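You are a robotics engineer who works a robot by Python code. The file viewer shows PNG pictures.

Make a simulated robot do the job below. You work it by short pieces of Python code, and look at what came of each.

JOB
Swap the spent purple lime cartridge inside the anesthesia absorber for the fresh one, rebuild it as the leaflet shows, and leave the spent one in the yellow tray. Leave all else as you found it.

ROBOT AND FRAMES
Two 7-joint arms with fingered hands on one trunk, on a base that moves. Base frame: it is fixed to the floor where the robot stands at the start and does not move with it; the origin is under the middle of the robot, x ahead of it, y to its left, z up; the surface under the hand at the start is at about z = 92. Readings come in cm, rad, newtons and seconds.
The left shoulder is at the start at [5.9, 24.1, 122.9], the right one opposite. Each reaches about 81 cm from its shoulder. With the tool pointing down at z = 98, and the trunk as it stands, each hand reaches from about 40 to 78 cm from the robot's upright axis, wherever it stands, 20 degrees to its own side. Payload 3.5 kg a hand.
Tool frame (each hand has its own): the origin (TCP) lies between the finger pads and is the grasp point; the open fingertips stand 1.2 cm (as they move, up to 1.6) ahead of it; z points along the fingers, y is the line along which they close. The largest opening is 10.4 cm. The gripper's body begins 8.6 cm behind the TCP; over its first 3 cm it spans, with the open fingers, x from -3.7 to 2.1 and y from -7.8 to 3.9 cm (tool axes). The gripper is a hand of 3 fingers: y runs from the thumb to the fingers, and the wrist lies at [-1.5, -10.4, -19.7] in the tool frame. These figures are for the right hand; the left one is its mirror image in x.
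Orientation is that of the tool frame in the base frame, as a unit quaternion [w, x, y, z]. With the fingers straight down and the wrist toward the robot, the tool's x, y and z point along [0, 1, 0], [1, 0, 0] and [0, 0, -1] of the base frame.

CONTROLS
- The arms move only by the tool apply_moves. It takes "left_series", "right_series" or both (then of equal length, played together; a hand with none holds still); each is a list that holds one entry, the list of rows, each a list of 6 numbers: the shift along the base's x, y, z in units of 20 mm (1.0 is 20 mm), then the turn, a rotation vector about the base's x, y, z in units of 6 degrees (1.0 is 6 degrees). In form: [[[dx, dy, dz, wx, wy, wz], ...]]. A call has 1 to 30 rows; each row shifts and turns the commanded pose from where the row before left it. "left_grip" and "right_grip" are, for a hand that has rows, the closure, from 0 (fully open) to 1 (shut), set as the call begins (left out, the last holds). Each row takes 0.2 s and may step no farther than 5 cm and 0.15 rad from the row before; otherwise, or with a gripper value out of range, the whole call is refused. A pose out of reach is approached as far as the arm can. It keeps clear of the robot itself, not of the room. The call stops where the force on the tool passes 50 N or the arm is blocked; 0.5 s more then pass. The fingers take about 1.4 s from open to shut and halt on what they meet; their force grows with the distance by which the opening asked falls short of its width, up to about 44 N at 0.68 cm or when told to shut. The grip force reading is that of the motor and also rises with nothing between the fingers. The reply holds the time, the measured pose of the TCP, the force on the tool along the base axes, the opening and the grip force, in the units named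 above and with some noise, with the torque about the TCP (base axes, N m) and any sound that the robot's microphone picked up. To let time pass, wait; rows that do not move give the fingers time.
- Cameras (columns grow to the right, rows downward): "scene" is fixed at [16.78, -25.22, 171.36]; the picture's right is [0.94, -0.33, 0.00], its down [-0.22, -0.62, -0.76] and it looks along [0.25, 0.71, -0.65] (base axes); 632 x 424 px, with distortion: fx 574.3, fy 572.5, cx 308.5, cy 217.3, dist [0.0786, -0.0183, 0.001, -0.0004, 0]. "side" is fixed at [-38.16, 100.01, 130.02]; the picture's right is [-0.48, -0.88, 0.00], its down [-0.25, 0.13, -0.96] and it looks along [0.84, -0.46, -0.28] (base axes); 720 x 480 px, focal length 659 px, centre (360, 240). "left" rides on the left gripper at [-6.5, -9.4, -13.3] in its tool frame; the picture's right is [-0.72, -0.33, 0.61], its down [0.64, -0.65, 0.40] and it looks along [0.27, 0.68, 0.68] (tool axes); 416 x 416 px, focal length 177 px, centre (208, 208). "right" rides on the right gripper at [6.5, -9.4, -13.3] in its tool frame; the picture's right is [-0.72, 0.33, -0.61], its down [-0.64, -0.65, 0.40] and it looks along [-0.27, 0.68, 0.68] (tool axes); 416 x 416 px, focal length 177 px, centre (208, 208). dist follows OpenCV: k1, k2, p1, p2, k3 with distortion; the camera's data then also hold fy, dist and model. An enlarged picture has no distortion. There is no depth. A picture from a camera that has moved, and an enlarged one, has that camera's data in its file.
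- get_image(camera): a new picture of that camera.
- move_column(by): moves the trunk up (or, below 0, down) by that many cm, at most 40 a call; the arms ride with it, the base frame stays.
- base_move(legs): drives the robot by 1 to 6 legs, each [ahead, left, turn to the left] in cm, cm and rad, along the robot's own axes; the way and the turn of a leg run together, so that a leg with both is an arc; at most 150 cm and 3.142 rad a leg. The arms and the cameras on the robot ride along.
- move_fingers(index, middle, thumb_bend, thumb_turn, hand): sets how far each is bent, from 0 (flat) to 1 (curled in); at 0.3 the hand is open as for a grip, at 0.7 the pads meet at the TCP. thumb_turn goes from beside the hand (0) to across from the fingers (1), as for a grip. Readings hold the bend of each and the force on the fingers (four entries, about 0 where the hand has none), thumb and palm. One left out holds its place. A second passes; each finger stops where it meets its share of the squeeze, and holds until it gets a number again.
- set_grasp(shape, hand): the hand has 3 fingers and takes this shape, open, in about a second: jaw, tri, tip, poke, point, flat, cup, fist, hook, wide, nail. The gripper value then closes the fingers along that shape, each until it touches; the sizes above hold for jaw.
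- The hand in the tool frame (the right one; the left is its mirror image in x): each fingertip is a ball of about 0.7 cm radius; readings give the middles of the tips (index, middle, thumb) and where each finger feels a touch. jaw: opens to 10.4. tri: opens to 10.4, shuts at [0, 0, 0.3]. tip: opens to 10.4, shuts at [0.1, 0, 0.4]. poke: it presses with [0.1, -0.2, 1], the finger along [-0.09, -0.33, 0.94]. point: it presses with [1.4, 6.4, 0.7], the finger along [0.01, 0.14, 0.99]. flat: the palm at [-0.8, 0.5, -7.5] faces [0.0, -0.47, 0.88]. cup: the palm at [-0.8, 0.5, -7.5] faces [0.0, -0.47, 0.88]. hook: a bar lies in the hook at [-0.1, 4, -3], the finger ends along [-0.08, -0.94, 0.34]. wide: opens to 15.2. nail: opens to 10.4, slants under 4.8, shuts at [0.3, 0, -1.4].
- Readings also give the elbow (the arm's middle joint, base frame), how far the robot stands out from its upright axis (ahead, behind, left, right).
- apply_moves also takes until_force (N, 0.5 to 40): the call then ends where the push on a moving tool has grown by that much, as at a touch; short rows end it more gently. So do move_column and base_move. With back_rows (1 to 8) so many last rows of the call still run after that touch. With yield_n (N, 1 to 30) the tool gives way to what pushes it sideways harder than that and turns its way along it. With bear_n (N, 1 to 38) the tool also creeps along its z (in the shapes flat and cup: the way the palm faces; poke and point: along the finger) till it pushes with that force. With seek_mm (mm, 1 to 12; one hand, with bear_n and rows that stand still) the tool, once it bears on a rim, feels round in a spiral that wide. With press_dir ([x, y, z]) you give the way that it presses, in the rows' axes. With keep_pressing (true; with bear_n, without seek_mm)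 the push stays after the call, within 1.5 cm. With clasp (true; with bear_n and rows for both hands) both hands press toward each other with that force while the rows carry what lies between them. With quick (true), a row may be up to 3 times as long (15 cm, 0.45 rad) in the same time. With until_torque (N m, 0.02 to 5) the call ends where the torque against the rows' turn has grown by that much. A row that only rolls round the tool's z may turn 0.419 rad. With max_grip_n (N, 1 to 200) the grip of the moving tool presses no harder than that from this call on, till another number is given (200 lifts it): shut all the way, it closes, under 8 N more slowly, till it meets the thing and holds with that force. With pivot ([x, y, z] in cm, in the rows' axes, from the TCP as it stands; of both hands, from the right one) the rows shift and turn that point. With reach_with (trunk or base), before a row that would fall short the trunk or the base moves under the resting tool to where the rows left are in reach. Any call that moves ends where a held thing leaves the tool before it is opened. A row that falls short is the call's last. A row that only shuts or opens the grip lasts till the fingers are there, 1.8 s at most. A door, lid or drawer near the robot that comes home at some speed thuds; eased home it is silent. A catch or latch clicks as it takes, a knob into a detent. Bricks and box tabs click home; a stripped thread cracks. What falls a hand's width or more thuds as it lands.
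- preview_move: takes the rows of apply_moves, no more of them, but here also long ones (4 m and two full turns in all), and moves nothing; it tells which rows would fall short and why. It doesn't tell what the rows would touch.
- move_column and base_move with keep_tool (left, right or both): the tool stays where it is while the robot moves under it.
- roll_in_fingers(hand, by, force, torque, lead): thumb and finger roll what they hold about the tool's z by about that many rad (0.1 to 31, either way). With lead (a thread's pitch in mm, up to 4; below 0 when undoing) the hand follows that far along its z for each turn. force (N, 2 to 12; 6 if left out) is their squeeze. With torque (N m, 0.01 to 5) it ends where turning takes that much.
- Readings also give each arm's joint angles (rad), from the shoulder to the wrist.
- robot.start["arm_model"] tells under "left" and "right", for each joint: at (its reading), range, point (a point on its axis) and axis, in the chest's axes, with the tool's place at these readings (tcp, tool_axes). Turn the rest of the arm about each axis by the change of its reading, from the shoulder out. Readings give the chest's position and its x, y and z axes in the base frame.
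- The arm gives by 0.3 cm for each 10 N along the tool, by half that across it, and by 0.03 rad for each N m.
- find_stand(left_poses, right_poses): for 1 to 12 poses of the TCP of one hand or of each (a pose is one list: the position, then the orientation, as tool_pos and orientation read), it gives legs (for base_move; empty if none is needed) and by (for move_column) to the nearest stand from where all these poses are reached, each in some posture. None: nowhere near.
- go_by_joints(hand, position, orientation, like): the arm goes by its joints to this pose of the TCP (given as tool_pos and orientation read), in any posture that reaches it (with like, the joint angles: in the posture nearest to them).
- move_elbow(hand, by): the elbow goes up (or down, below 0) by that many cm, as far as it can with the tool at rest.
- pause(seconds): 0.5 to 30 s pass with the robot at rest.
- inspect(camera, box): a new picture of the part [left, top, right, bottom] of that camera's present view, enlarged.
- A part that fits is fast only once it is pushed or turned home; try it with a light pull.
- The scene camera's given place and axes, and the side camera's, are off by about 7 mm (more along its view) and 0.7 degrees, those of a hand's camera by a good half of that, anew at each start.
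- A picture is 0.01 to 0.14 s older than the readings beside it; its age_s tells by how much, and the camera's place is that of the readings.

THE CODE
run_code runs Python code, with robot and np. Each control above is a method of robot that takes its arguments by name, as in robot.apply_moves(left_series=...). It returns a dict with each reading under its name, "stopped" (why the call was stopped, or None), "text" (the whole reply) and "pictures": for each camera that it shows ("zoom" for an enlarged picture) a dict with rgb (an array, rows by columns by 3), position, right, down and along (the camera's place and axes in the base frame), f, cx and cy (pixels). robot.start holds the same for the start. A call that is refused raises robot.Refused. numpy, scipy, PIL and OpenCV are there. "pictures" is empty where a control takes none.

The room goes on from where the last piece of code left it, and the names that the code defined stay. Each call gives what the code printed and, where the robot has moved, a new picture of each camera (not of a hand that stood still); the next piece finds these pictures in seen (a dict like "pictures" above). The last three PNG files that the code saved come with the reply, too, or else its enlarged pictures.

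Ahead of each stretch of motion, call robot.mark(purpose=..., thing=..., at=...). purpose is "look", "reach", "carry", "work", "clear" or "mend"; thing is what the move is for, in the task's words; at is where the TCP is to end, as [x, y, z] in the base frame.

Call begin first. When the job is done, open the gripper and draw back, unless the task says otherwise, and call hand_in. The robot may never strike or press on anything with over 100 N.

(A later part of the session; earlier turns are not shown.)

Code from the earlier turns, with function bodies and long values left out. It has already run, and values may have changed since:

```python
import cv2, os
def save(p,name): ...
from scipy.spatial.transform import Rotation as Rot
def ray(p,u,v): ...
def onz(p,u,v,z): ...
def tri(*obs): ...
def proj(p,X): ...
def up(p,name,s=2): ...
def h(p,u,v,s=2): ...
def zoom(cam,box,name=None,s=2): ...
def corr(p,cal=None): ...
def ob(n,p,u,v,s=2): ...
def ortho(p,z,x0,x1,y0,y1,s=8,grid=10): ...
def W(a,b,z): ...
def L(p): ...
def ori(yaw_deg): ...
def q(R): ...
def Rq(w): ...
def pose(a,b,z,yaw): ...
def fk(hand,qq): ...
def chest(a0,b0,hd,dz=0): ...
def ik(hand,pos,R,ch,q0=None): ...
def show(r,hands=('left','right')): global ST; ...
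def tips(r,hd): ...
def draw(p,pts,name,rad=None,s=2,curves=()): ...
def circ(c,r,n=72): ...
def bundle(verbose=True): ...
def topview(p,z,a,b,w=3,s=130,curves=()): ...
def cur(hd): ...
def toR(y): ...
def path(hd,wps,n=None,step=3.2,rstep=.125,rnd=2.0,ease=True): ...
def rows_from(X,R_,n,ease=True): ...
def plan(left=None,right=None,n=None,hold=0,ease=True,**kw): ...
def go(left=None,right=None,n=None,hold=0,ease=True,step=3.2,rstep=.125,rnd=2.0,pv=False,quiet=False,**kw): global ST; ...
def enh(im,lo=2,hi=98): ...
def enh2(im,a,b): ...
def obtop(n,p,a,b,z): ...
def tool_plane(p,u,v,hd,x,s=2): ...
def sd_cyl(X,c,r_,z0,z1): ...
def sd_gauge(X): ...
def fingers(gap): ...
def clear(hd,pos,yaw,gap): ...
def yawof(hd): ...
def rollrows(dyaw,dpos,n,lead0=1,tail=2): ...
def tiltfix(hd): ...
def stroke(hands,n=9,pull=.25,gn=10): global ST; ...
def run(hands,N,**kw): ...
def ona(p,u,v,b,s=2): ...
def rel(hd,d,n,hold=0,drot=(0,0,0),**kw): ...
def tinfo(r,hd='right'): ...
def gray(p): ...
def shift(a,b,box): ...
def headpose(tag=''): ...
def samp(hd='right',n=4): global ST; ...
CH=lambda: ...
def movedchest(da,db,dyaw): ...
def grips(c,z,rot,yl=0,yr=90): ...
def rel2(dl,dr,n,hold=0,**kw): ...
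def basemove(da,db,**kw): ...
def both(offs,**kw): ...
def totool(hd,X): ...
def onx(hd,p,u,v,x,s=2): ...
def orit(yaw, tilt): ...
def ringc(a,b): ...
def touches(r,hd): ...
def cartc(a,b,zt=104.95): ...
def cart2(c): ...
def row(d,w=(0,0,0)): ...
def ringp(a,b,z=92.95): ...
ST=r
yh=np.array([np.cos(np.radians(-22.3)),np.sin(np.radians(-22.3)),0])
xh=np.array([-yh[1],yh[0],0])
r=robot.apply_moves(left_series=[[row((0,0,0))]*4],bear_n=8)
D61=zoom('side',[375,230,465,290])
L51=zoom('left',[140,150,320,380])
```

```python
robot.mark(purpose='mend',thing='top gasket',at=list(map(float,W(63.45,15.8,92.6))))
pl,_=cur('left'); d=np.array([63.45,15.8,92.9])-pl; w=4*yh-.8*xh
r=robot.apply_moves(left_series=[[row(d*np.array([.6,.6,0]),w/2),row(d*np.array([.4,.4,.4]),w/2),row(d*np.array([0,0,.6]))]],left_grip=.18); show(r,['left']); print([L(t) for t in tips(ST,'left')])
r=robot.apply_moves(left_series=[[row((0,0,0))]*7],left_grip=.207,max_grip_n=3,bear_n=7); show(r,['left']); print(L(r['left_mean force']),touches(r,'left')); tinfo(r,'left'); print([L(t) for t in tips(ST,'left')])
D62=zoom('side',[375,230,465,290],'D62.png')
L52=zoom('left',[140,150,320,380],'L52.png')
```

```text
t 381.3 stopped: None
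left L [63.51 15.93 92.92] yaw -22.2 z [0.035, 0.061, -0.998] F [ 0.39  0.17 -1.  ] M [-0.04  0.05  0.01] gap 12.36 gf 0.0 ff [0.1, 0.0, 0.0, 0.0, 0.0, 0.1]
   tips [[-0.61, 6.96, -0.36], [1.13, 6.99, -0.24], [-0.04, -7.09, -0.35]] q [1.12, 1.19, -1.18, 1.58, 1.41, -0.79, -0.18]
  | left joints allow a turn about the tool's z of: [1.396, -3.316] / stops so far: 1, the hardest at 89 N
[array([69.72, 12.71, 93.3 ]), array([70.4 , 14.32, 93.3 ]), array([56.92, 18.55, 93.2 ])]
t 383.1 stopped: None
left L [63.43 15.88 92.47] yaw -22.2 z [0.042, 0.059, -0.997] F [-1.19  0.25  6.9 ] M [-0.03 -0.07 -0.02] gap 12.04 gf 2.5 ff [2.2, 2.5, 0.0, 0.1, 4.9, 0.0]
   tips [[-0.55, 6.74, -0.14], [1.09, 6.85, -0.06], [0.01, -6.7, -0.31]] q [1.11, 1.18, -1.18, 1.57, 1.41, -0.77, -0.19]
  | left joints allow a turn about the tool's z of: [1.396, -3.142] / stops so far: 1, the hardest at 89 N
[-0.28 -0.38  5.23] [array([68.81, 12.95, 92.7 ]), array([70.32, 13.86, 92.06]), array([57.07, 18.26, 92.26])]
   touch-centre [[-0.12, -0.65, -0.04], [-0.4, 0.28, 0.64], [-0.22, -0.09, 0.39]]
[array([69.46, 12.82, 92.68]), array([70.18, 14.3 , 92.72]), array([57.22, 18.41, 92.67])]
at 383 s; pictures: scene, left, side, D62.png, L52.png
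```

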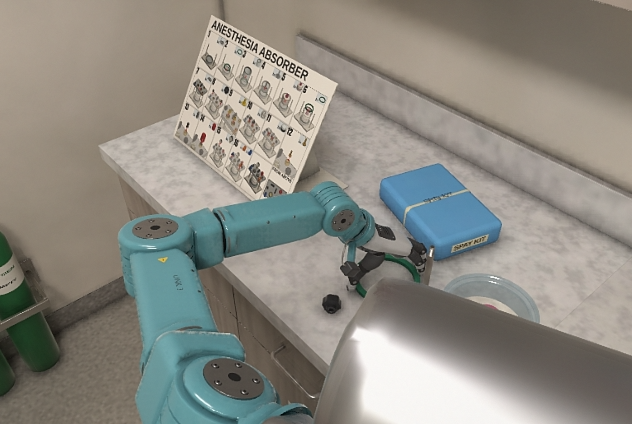

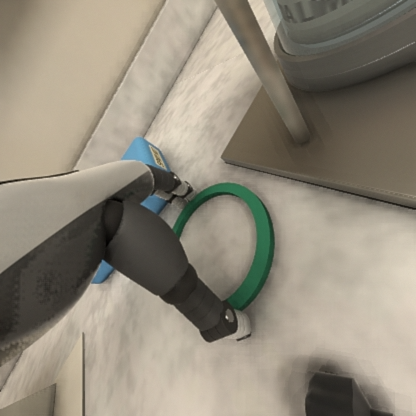

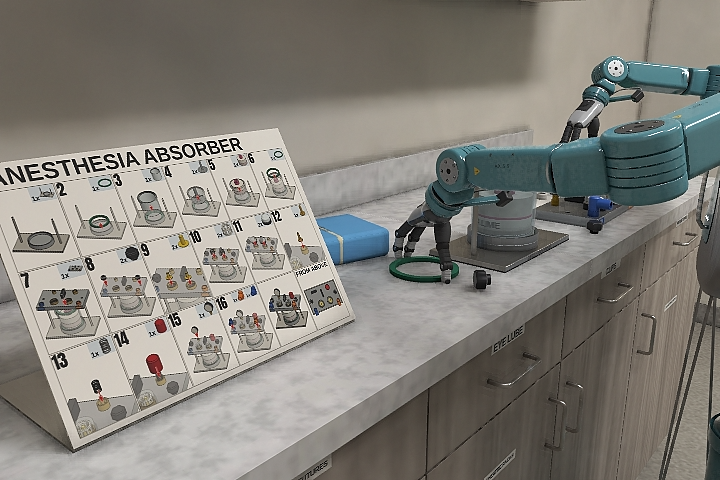

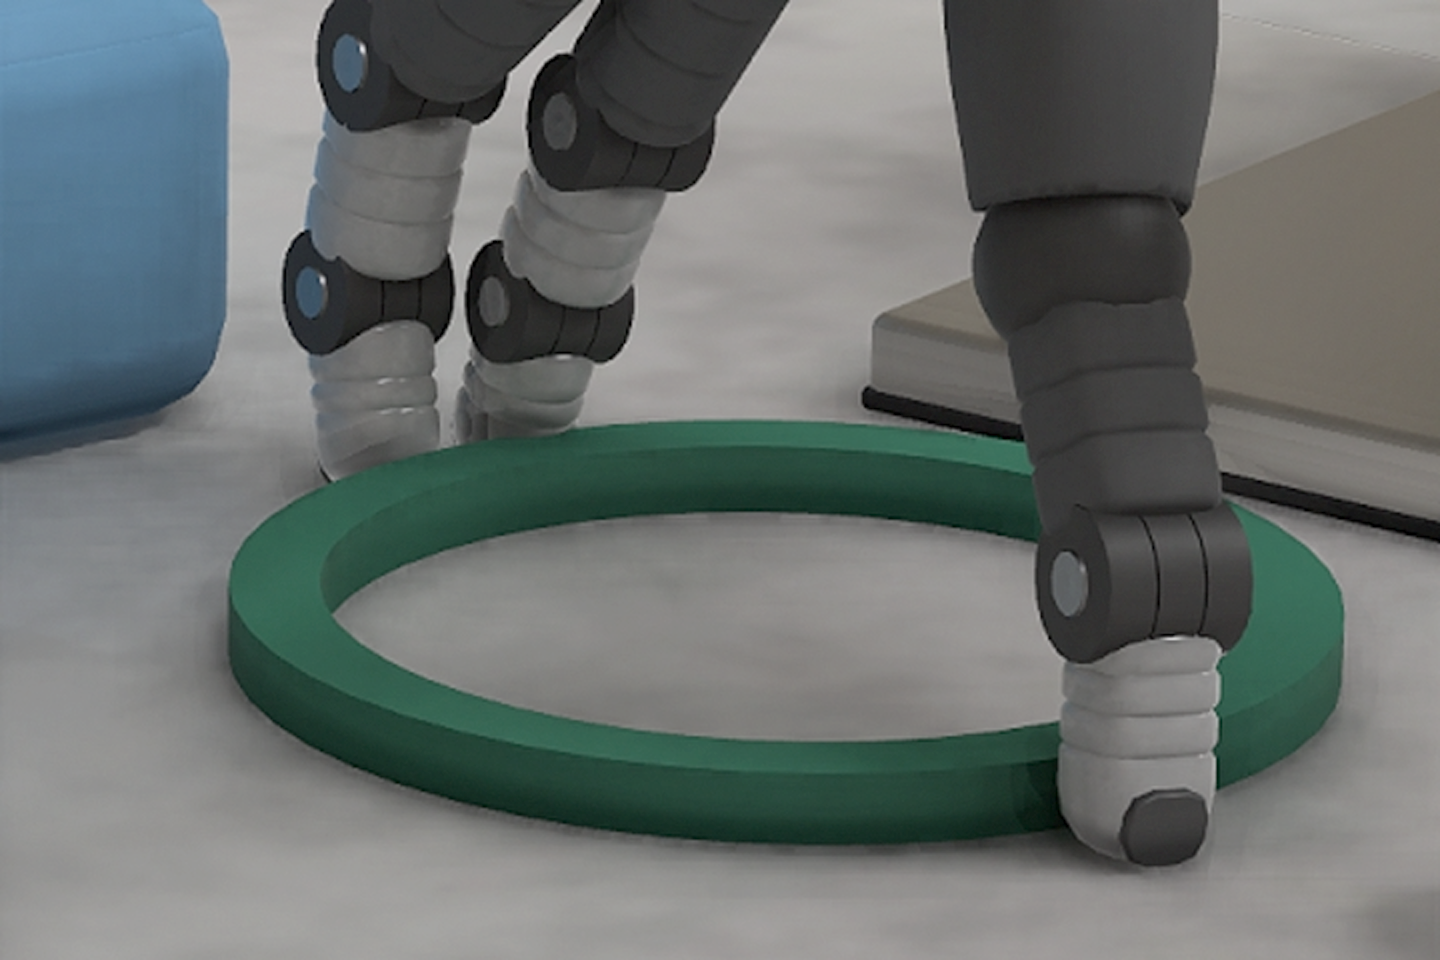

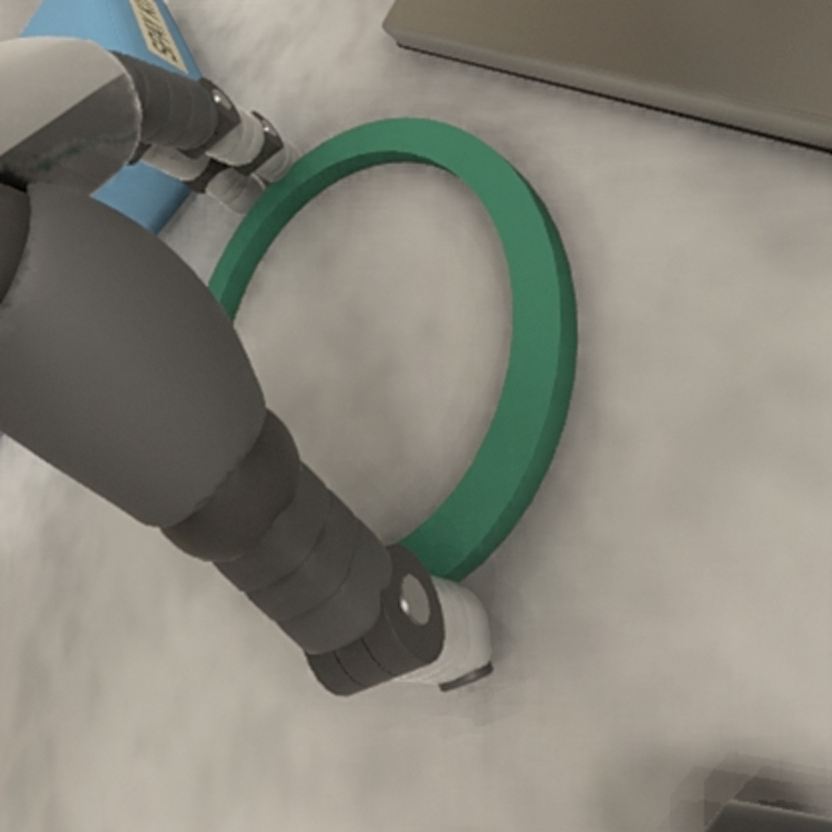

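```python
r=robot.apply_moves(left_series=[[row((0,0,0))]*5],left_grip=1,max_grip_n=8,bear_n=7); show(r,['left']); print(touches(r,'left')); tinfo(r,'left'); print([L(t) for t in tips(ST,'left')])
GK3=cur('left')
robot.mark(purpose='carry',thing='top gasket',at=list(map(float,W(60,-5.7,106.9))))
r=robot.apply_moves(left_series=[[row((0,0,.3)),row((0,0,.4)),row((0,0,.6)),row((0,0,.5)),row((0,0,0)),row((0,0,0))]]); show(r,['left']); tinfo(r,'left'); print(touches(r,'left'))
Da=zoom('side',[375,225,465,285],'Da.png')
L53=zoom('left',[140,150,320,380],'L53.png')
```

```text
t 384.3 stopped: None
left L [63.45 15.88 92.51] yaw -22.2 z [0.039, 0.06, -0.997] F [-1.76 -0.38  7.1 ] M [ 0.06  0.1  -0.02] gap 12.12 gf 7.9 ff [5.4, 3.3, 0.0, 0.0, 10.7, 0.1]
   tips [[-0.69, 6.65, -0.22], [1.09, 6.73, -0.06], [0.08, -6.59, -0.36]] q [1.11, 1.18, -1.18, 1.57, 1.41, -0.78, -0.19]
  | left joints allow a turn about the tool's z of: [1.396, -3.142] / stops so far: 1, the hardest at 89 N
[array([68.84, 12.98, 92.85]), array([70.03, 13.96, 92.16]), array([57.41, 18.22, 92.48])]
   touch-centre [[0.07, -0.56, -0.08], [-0.41, 0.08, 0.55], [-0.19, 0.11, 0.29]]
[array([69.34, 12.71, 92.77]), array([70.09, 14.34, 92.74]), array([57.37, 18.42, 92.78])]
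t 385.6 stopped: None
left L [63.46 15.97 93.84] yaw -22.2 z [0.038, 0.06, -0.998] F [-0.98 -0.04  0.3 ] M [0.   0.06 0.02] gap 12.06 gf 8.5 ff [6.3, 2.1, 0.0, 0.1, 8.4, 0.0]
   tips [[-0.57, 6.68, -0.2], [1.07, 6.72, -0.14], [-0.13, -6.48, -0.14]] q [1.13, 1.2, -1.16, 1.59, 1.42, -0.81, -0.18]
  | left joints allow a turn about the tool's z of: [1.396, -3.316] / stops so far: 1, the hardest at 89 N
   touch-centre [[-0.08, -0.46, 0.01], [-0.05, -0.59, 0.07], [-0.03, 0.56, -0.1]]
[array([68.97, 13.01, 94.06]), array([69.52, 14.59, 94.06]), array([57.92, 18.04, 94.  ])]
at 386 s; pictures: scene, left, side, Da.png, L53.png
```

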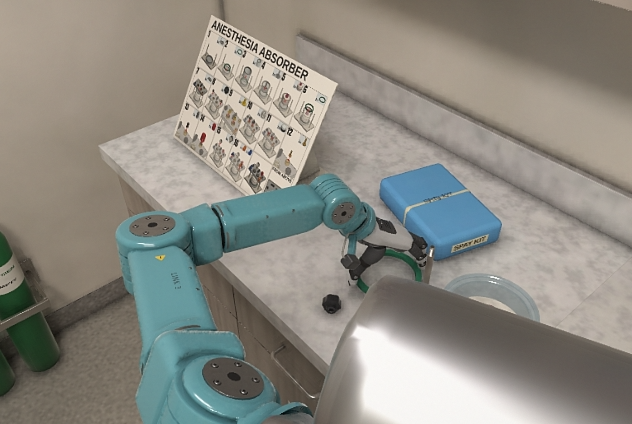

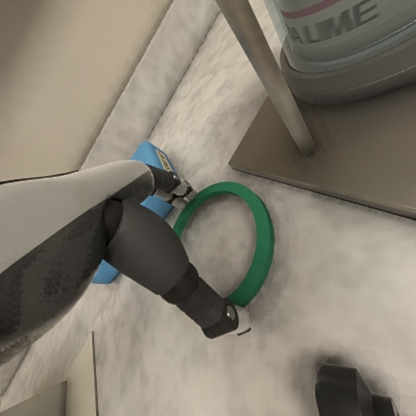

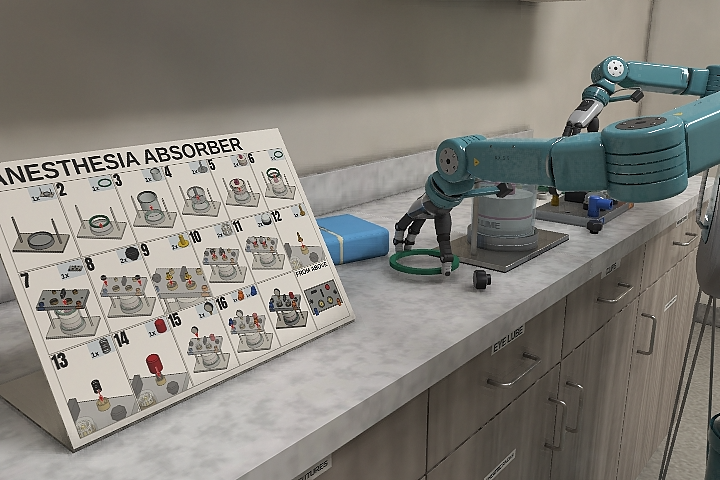

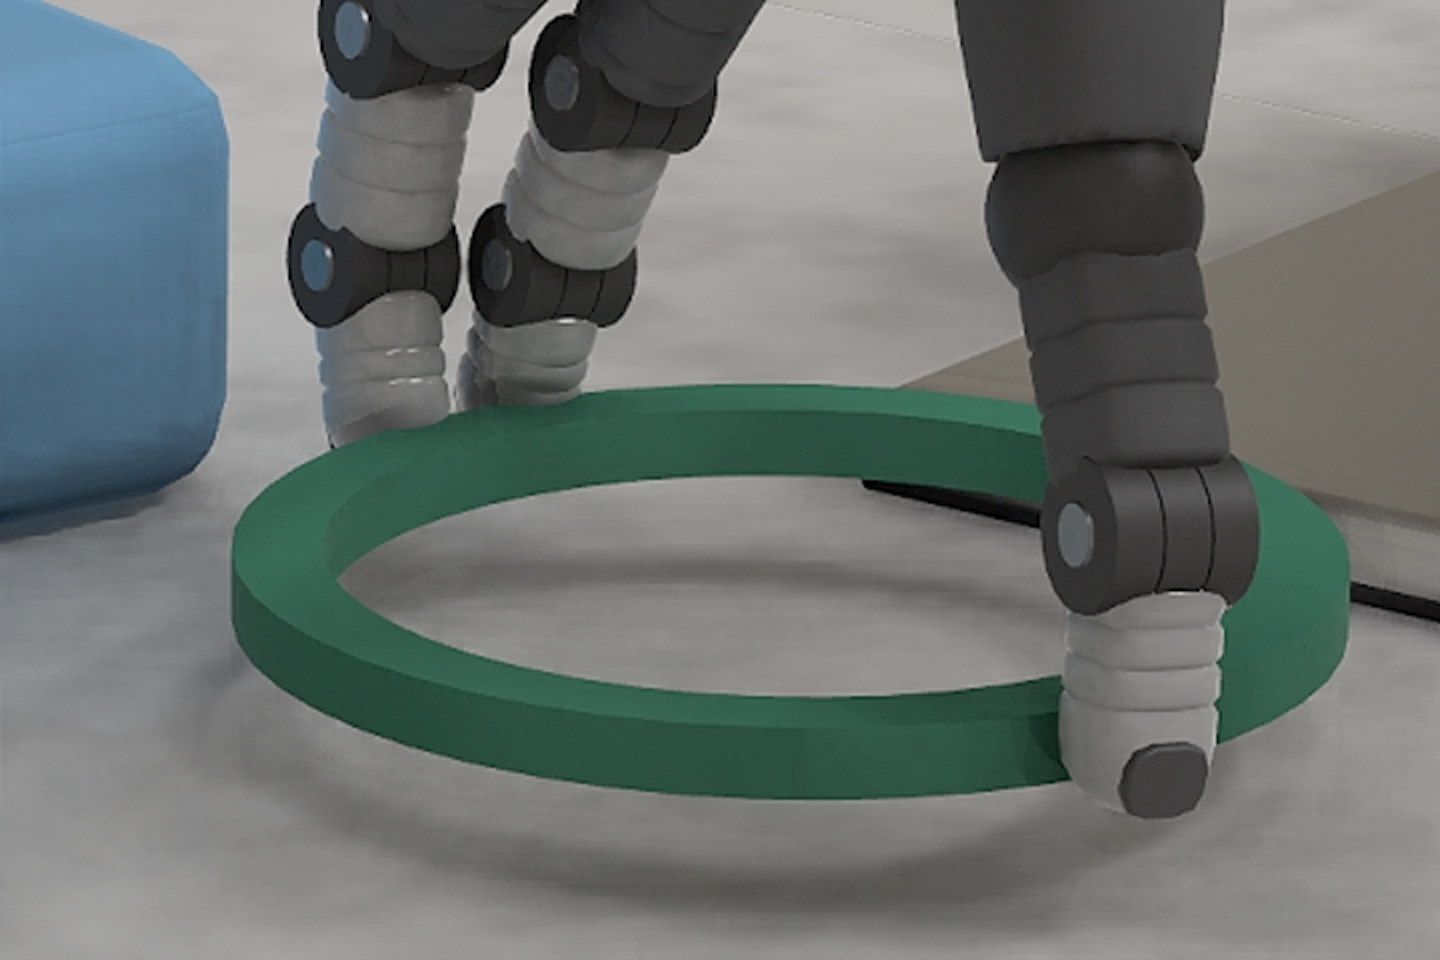

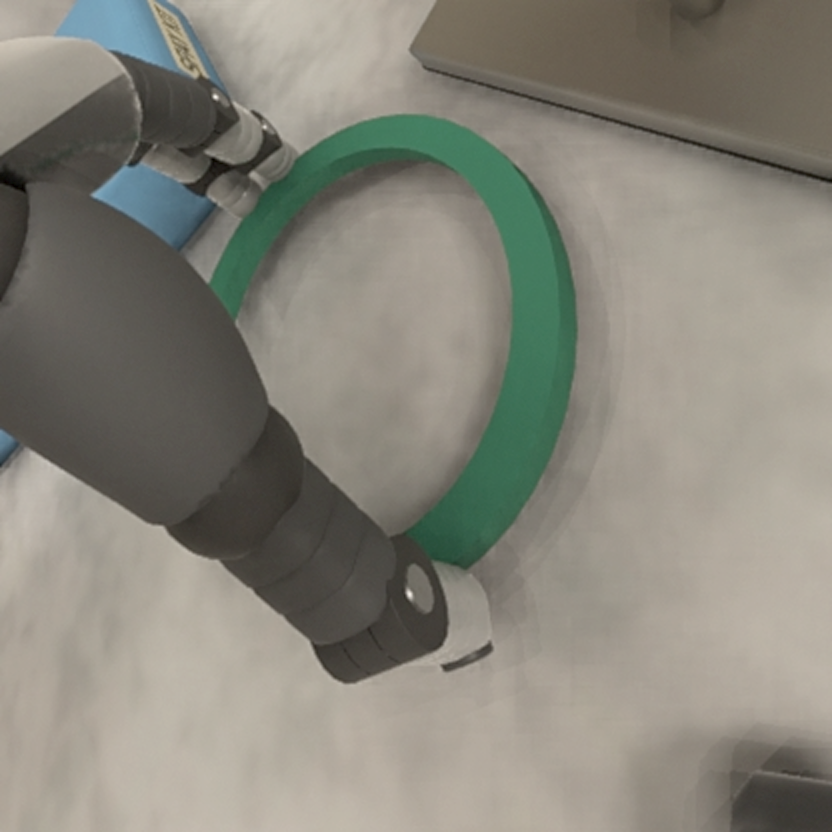

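```python
pl,_=cur('left')
wl=[(pl[0],pl[1],113.2),(60.02,-5.63,113.2),(60.02,-5.63,107.9)]
r=go(left=wl,step=2.6,rnd=2.0,pv=True)
if 'every row is in reach' in r['text']:
    r=go(left=wl,step=2.6,rnd=2.0,hold=1); tinfo(r,'left'); print(touches(r,'left'))
    D63=zoom('side',[465,140,555,200],'D63.png',2)
    L54=zoom('left',[140,150,320,380],'L54.png')
    S34=zoom('scene',[430,250,550,330],'S34.png')
```

```text
20 rows; every row is in reach
left fingertips at the last pose, as now bent (base frame): [[64.6, 15.9, 108.2], [64.5, 17.6, 108.2], [51.4, 16.6, 108.1]]
t 390.0 stopped: None
left L [ 60.04  -5.6  108.07] yaw -22.2 z [0.038, 0.06, -0.998] F [-0.31 -0.52  1.  ] M [ 0.01 -0.   -0.03] gap 11.9 gf 7.6 ff [6.6, 1.4, 0.1, 0.1, 8.3, 0.0]
   tips [[-0.61, 6.66, -0.09], [1.07, 6.72, -0.14], [-0.06, -6.51, -0.18]] q [1.46, 0.92, -1.14, 2.13, 1.14, -1.36, 0.63]
  | left joints allow a turn about the tool's z of: [3.316, -2.443] / stops so far: 1, the hardest at 89 N
   touch-centre [[0.02, -0.52, -0.11], [-0.01, -0.58, 0.05], [-0.09, 0.52, -0.1]]
[array([ 65.49,  -8.48, 108.3 ]), array([ 66.12,  -6.95, 108.31]), array([ 54.43,  -3.5 , 108.27])]
at 390 s; pictures: scene, left, side, D63.png, L54.png, S34.png
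```

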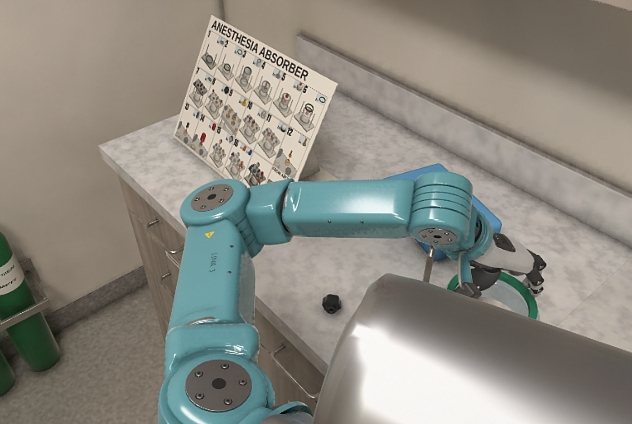

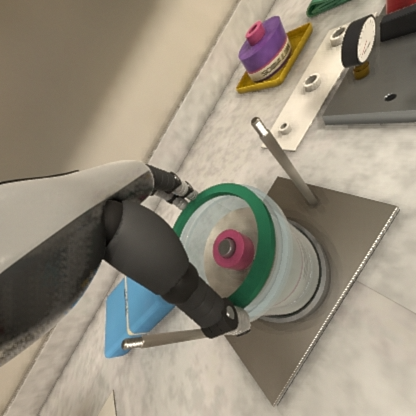

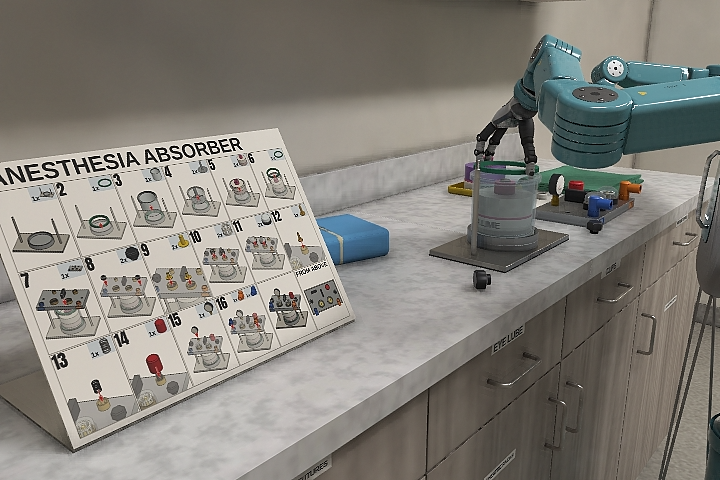

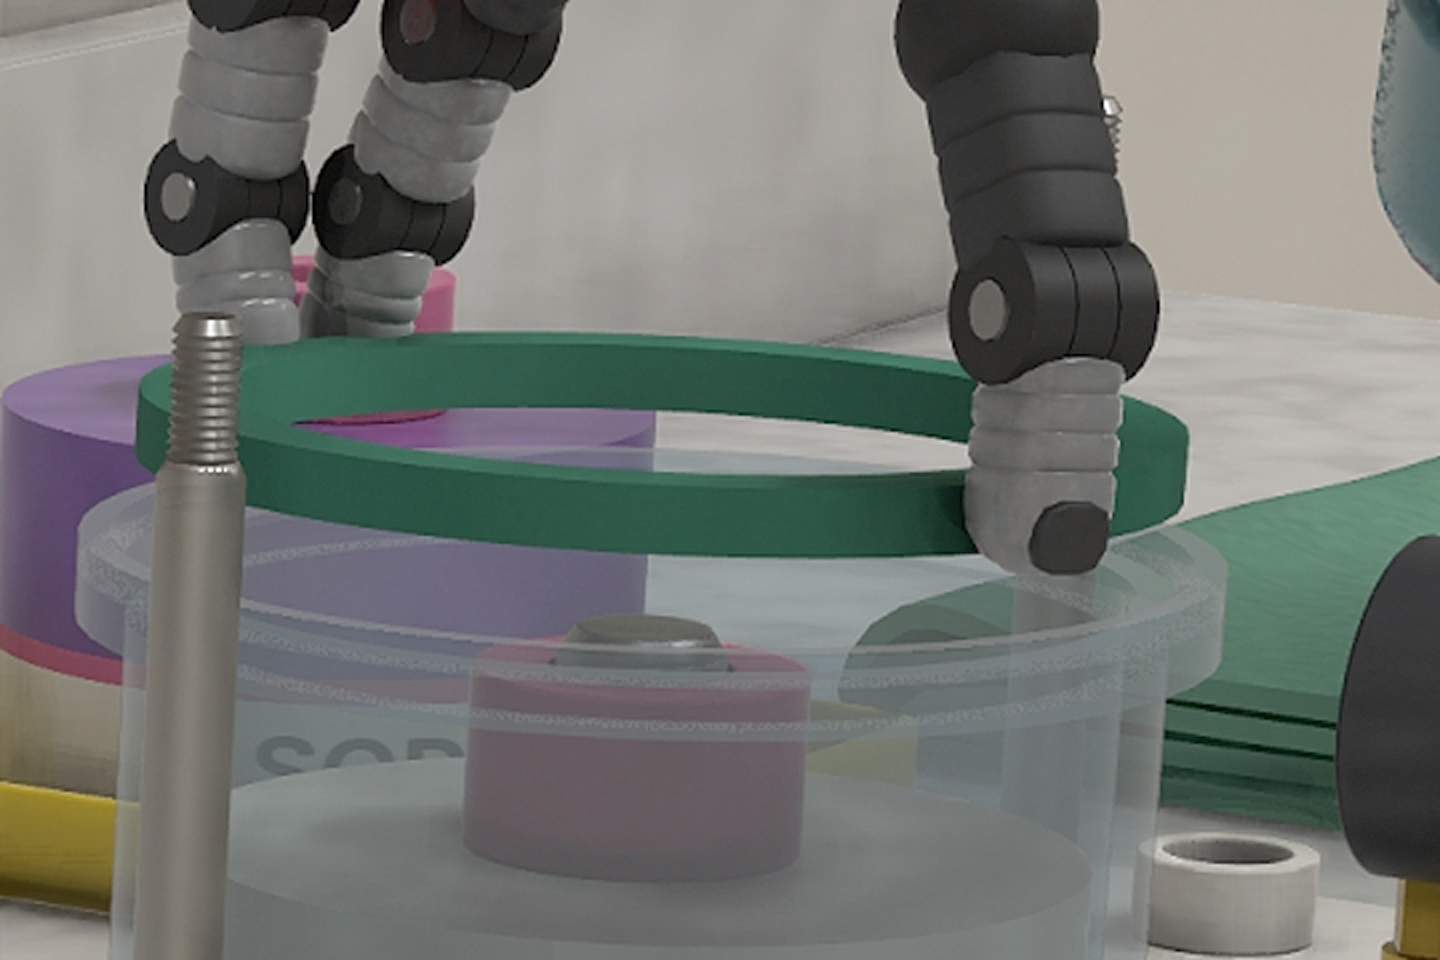

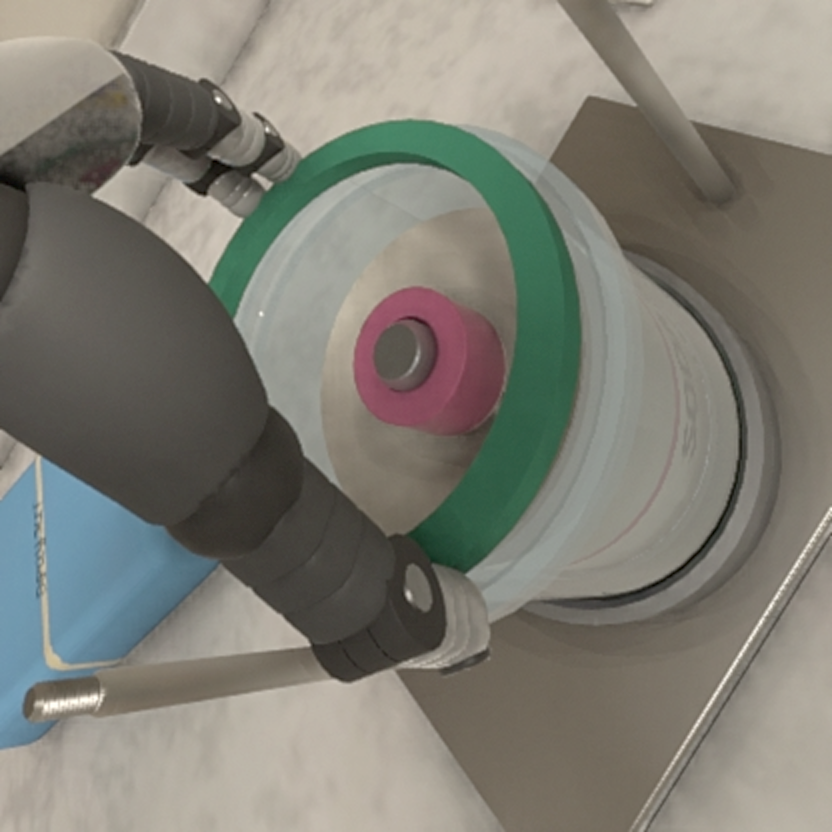

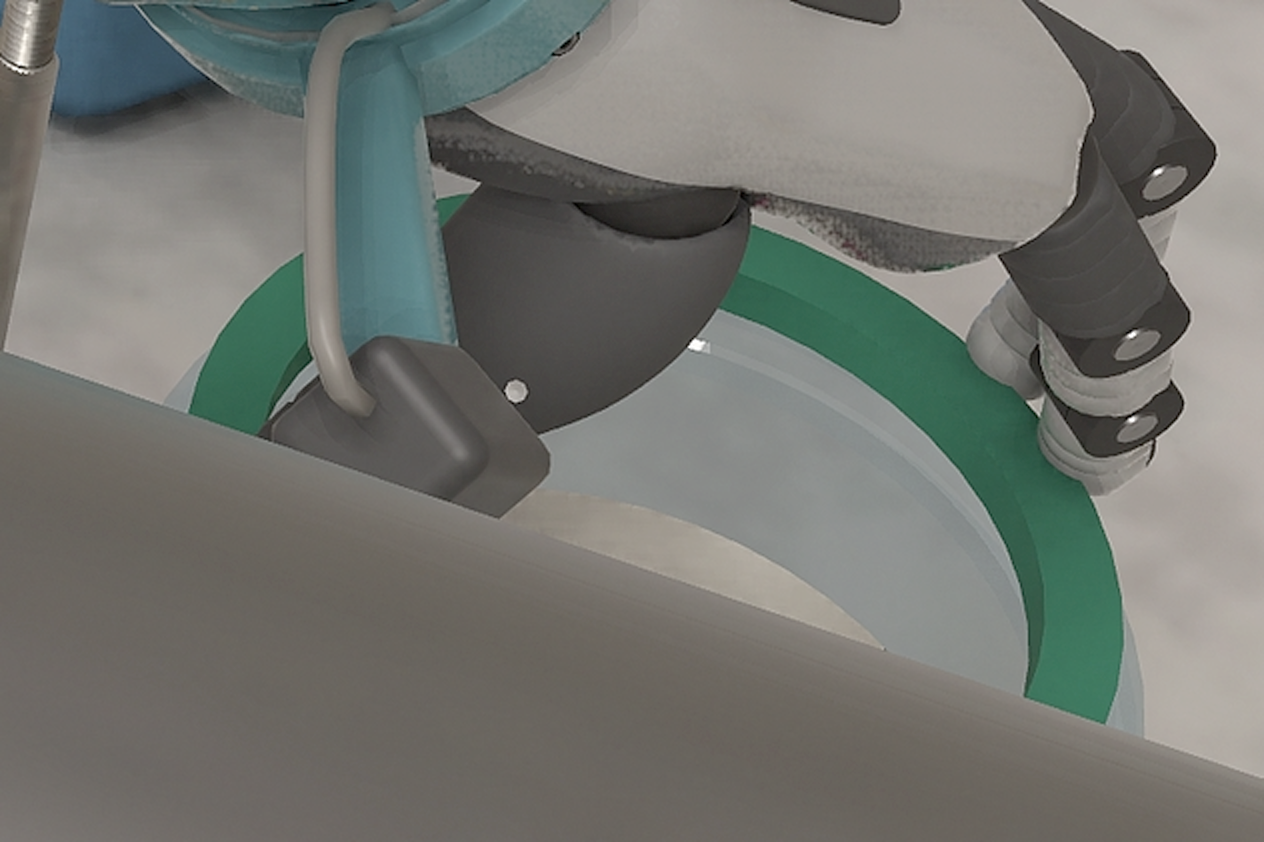

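```python
from scipy.optimize import least_squares
from scipy.spatial import cKDTree
def greenedges(p):
    im=cv2.GaussianBlur(p['rgb'],(0,0),1).astype(float); g=(im[...,1]-im[...,0])/(im.sum(2)+30)
    m=(g>.10).astype(np.uint8); n,lab,st,_=cv2.connectedComponentsWithStats(m)
    return m,lab,st
def ringpts(x,ro=6.1,ri=5.1,t=.8,n=1500):
    R=Rot.from_rotvec(W(x[3],x[4],0)); c=W(*x[:3]); out=[]
    for r_ in (ro,ri):
        for z in (0,-t): out.append(c+R.apply(circ(np.array([0,0,z]),r_,n)))
    return out
def edgepts(p,keep):
    m,lab,st=greenedges(p); mm=np.zeros_like(m)
    for i in range(1,len(st)):
        if st[i,4]>300 and keep(st[i]): mm[lab==i]=1
    cs,_=cv2.findContours(mm,cv2.RETR_LIST,cv2.CHAIN_APPROX_NONE)
    return np.vstack([c[:,0] for c in cs]).astype(float)[::3]
def fitring(views,x0):
    def res(x):
        P=np.vstack(ringpts(x)); o=[]
        for p,e in views: o.append(cKDTree(proj(corr(p),P)).query(e)[0])
        return np.concatenate(o)
    x=np.array(x0,float)
    for fs in (4,1.5,.8): x=least_squares(res,x,loss='cauchy',f_scale=fs,x_scale=[1,1,1,.1,.1],diff_step=None).x
    return x,np.median(res(x))
eD=edgepts(D63,lambda s:s[1]<240); eS=edgepts(S34,lambda s:True)
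x,md=fitring([(D63,eD),(S34,eS)],[60.1,-5.6,108.4,0,0]); print(x[:3],np.degrees(x[3:]),md)
xr=x.copy()
canD=[(78,540),(1227,578),(650,446),(1180,528),(110,497)]; canS=[(1143,690),(1135,650),(1123,610),(163,404),(185,372),(205,352)]
def fitcan(obs,z=106.42,r0=6.7):
    def res(x):
        P=circ(W(x[0],x[1],x[2]),x[3],3000); o=[]
        for p,uv in obs: o.append(cKDTree(proj(corr(p),P)).query((np.array(uv)+.5)/2-.5)[0])
        return np.concatenate(o+[[(x[2]-z)*10,(x[3]-r0)*10]])
    s=least_squares(res,[60.1,-5.65,z,r0],diff_step=1e-4); return s.x,np.round(s.fun,1)
xc,f=fitcan([(D63,canD),(S34,canS)]); print(xc,f)
cv=ringpts(xr,n=120)+[circ(W(*xc[:3]),xc[3])]
draw(D63,[],'D63o.png',curves=cv); draw(S34,[],'S34o.png',curves=cv); draw(L54,[],'L54o.png',curves=cv)
```

```text
[ 60.19  -5.79 108.17] [ 1.86 -0.1 ] 3.1561693624460565
[ 60.18  -5.77 106.47   6.77] [1.3 0.6 0.4 0.5 0.9 0.9 0.3 0.4 0.1 0.9 0.6 0.5 0.7]
at 390 s; pictures: D63o.png, S34o.png, L54o.png
```

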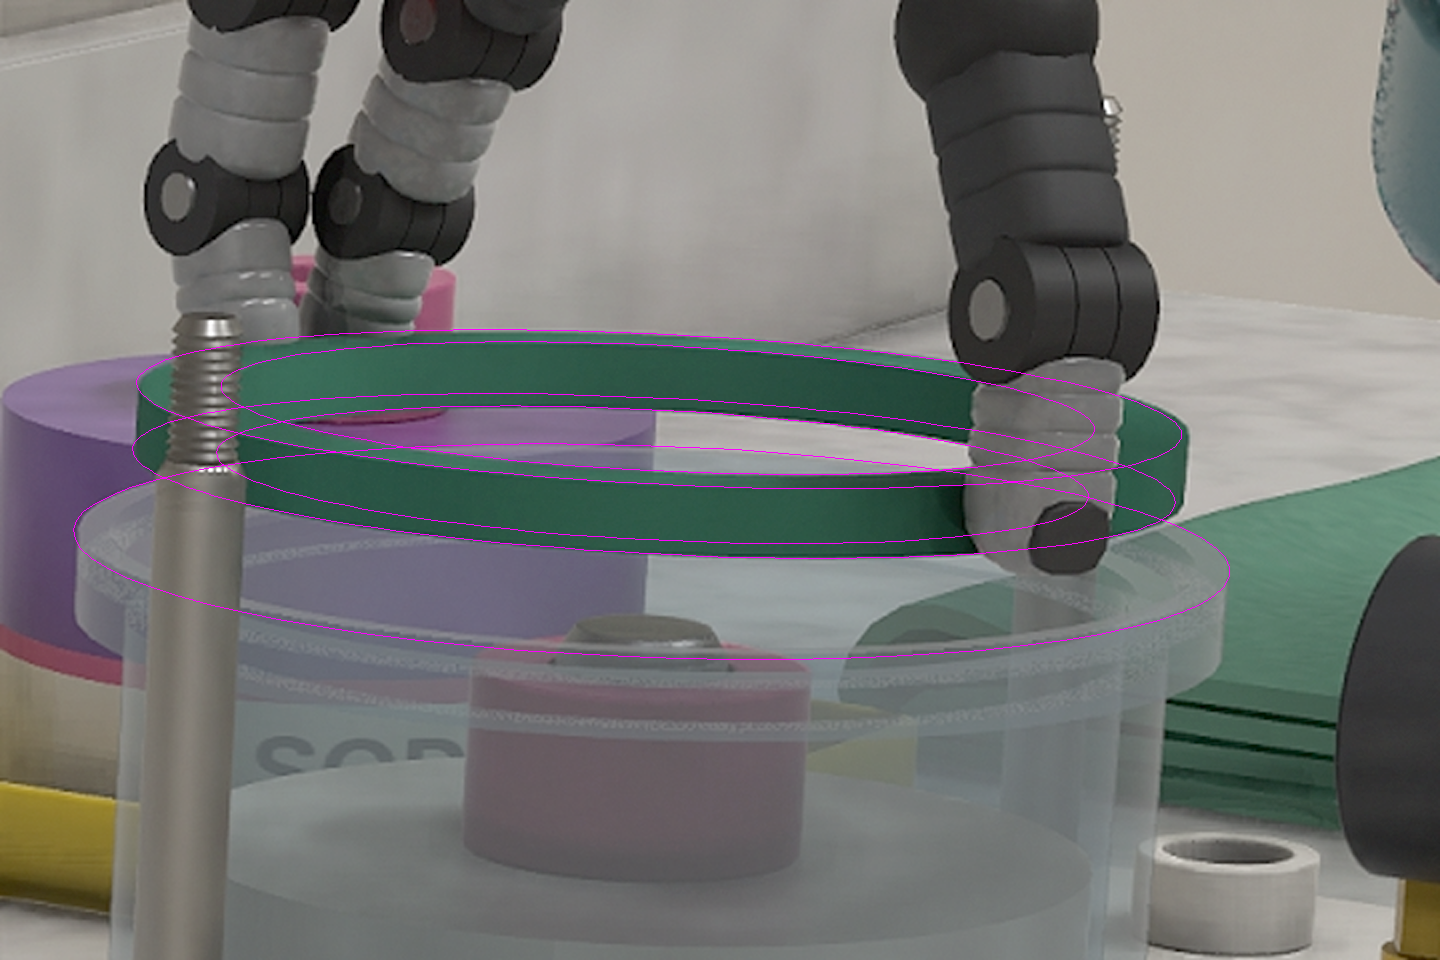

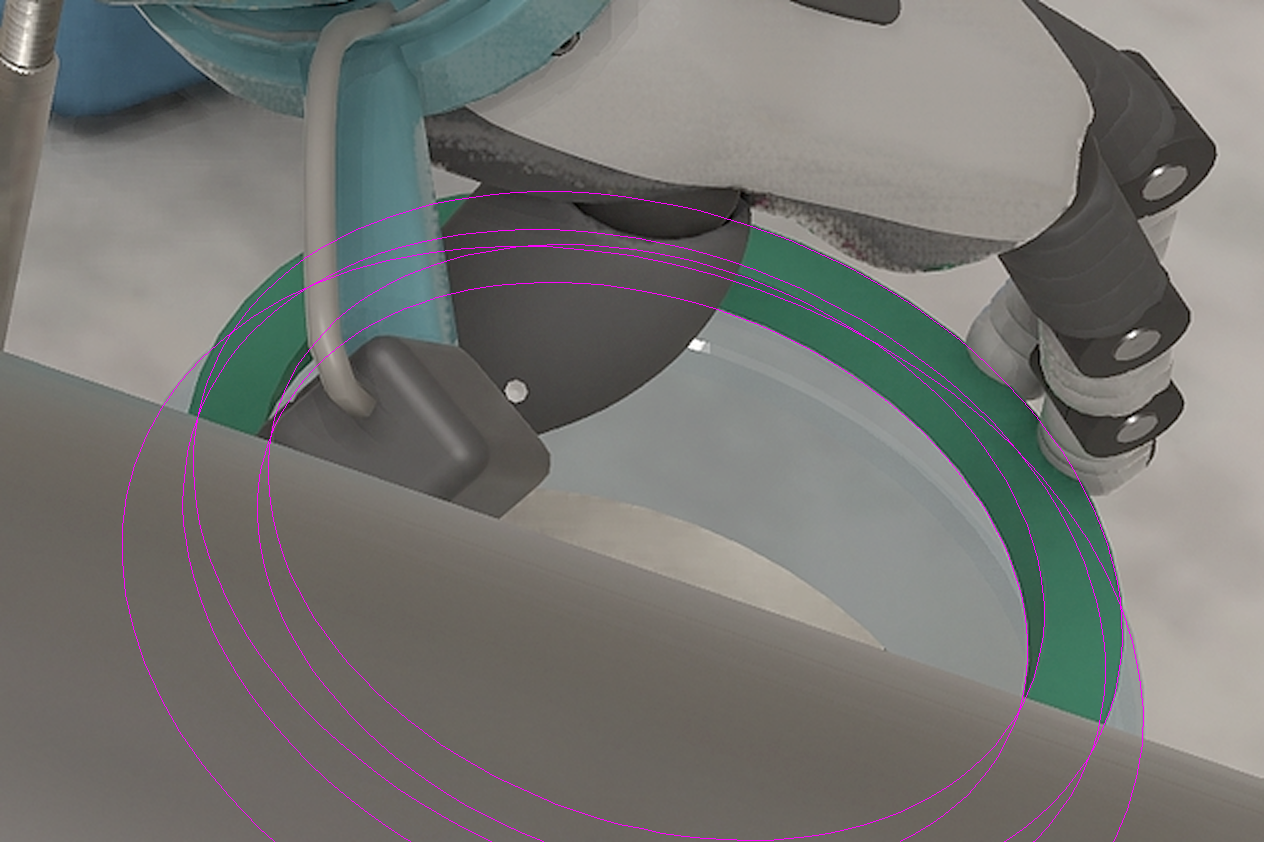

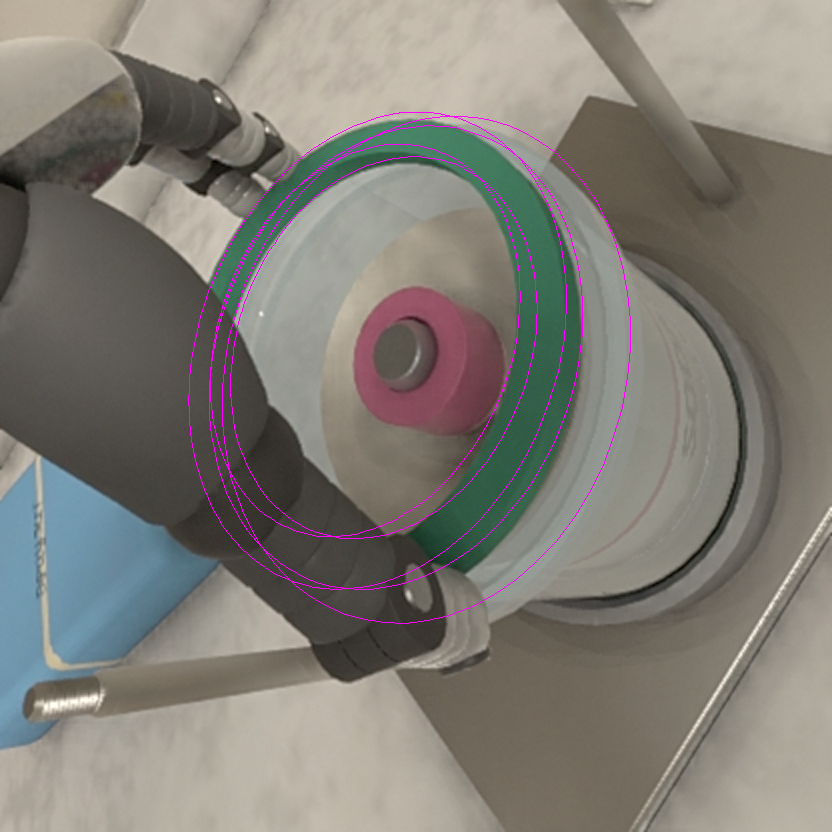

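```python
r=rel('left',(0.02,0.03,-1.05),4,hold=1,drot=(-.8,0,0),until_force=4); tinfo(r,'left'); print(touches(r,'left'))
D64=zoom('side',[465,140,555,200]); S35=zoom('scene',[430,250,550,330])
x,md=fitring([(D64,edgepts(D64,lambda s:s[1]<290)),(S35,edgepts(S35,lambda s:True))],[60.17,-5.78,107.3,.02,0]); print(x[:3],np.degrees(x[3:]),md)
cv=ringpts(x,n=120)[:2]+[circ(W(*xc[:3]),xc[3])]
up(D64,'D64.png',2); draw(D64,[],'D64o.png',curves=cv); draw(S35,[],'S35o.png',curves=cv)
```

```text
t 391.7 stopped: stopped in row 5 (left hand): the force on the tool changed by as much as was asked; the commanded pose now lies on the row's line, as far along as the tool got
left L [ 59.98  -5.55 107.12] yaw -22.2 z [0.035, 0.05, -0.998] F [0.26 0.11 1.6 ] M [0.03 0.11 0.  ] gap 11.9 gf 7.7 ff [6.6, 1.4, 0.0, 0.0, 9.9, 0.1]
   tips [[-0.61, 6.66, -0.09], [1.07, 6.72, -0.14], [-0.06, -6.51, -0.18]] q [1.44, 0.93, -1.15, 2.13, 1.13, -1.34, 0.63]
  | left joints allow a turn about the tool's z of: [3.316, -2.443] / stops so far: 1, the hardest at 89 N / stopped in row 5 (left hand): the force on the tool changed by as much as was asked; the commanded pose now lies on the row's line, as far along as the tool got
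   touch-centre [[0.0, -0.6, -0.06], [-0.1, -0.67, 0.04], [-0.05, 0.4, -0.03]]
[array([ 65.35,  -8.41, 107.32]), array([ 65.94,  -6.94, 107.36]), array([ 54.27,  -3.35, 107.24])]
[ 60.25  -5.92 107.25] [1.38 0.08] 3.662340179098349
at 392 s; pictures: scene, left, side, D64.png, D64o.png, S35o.png
```

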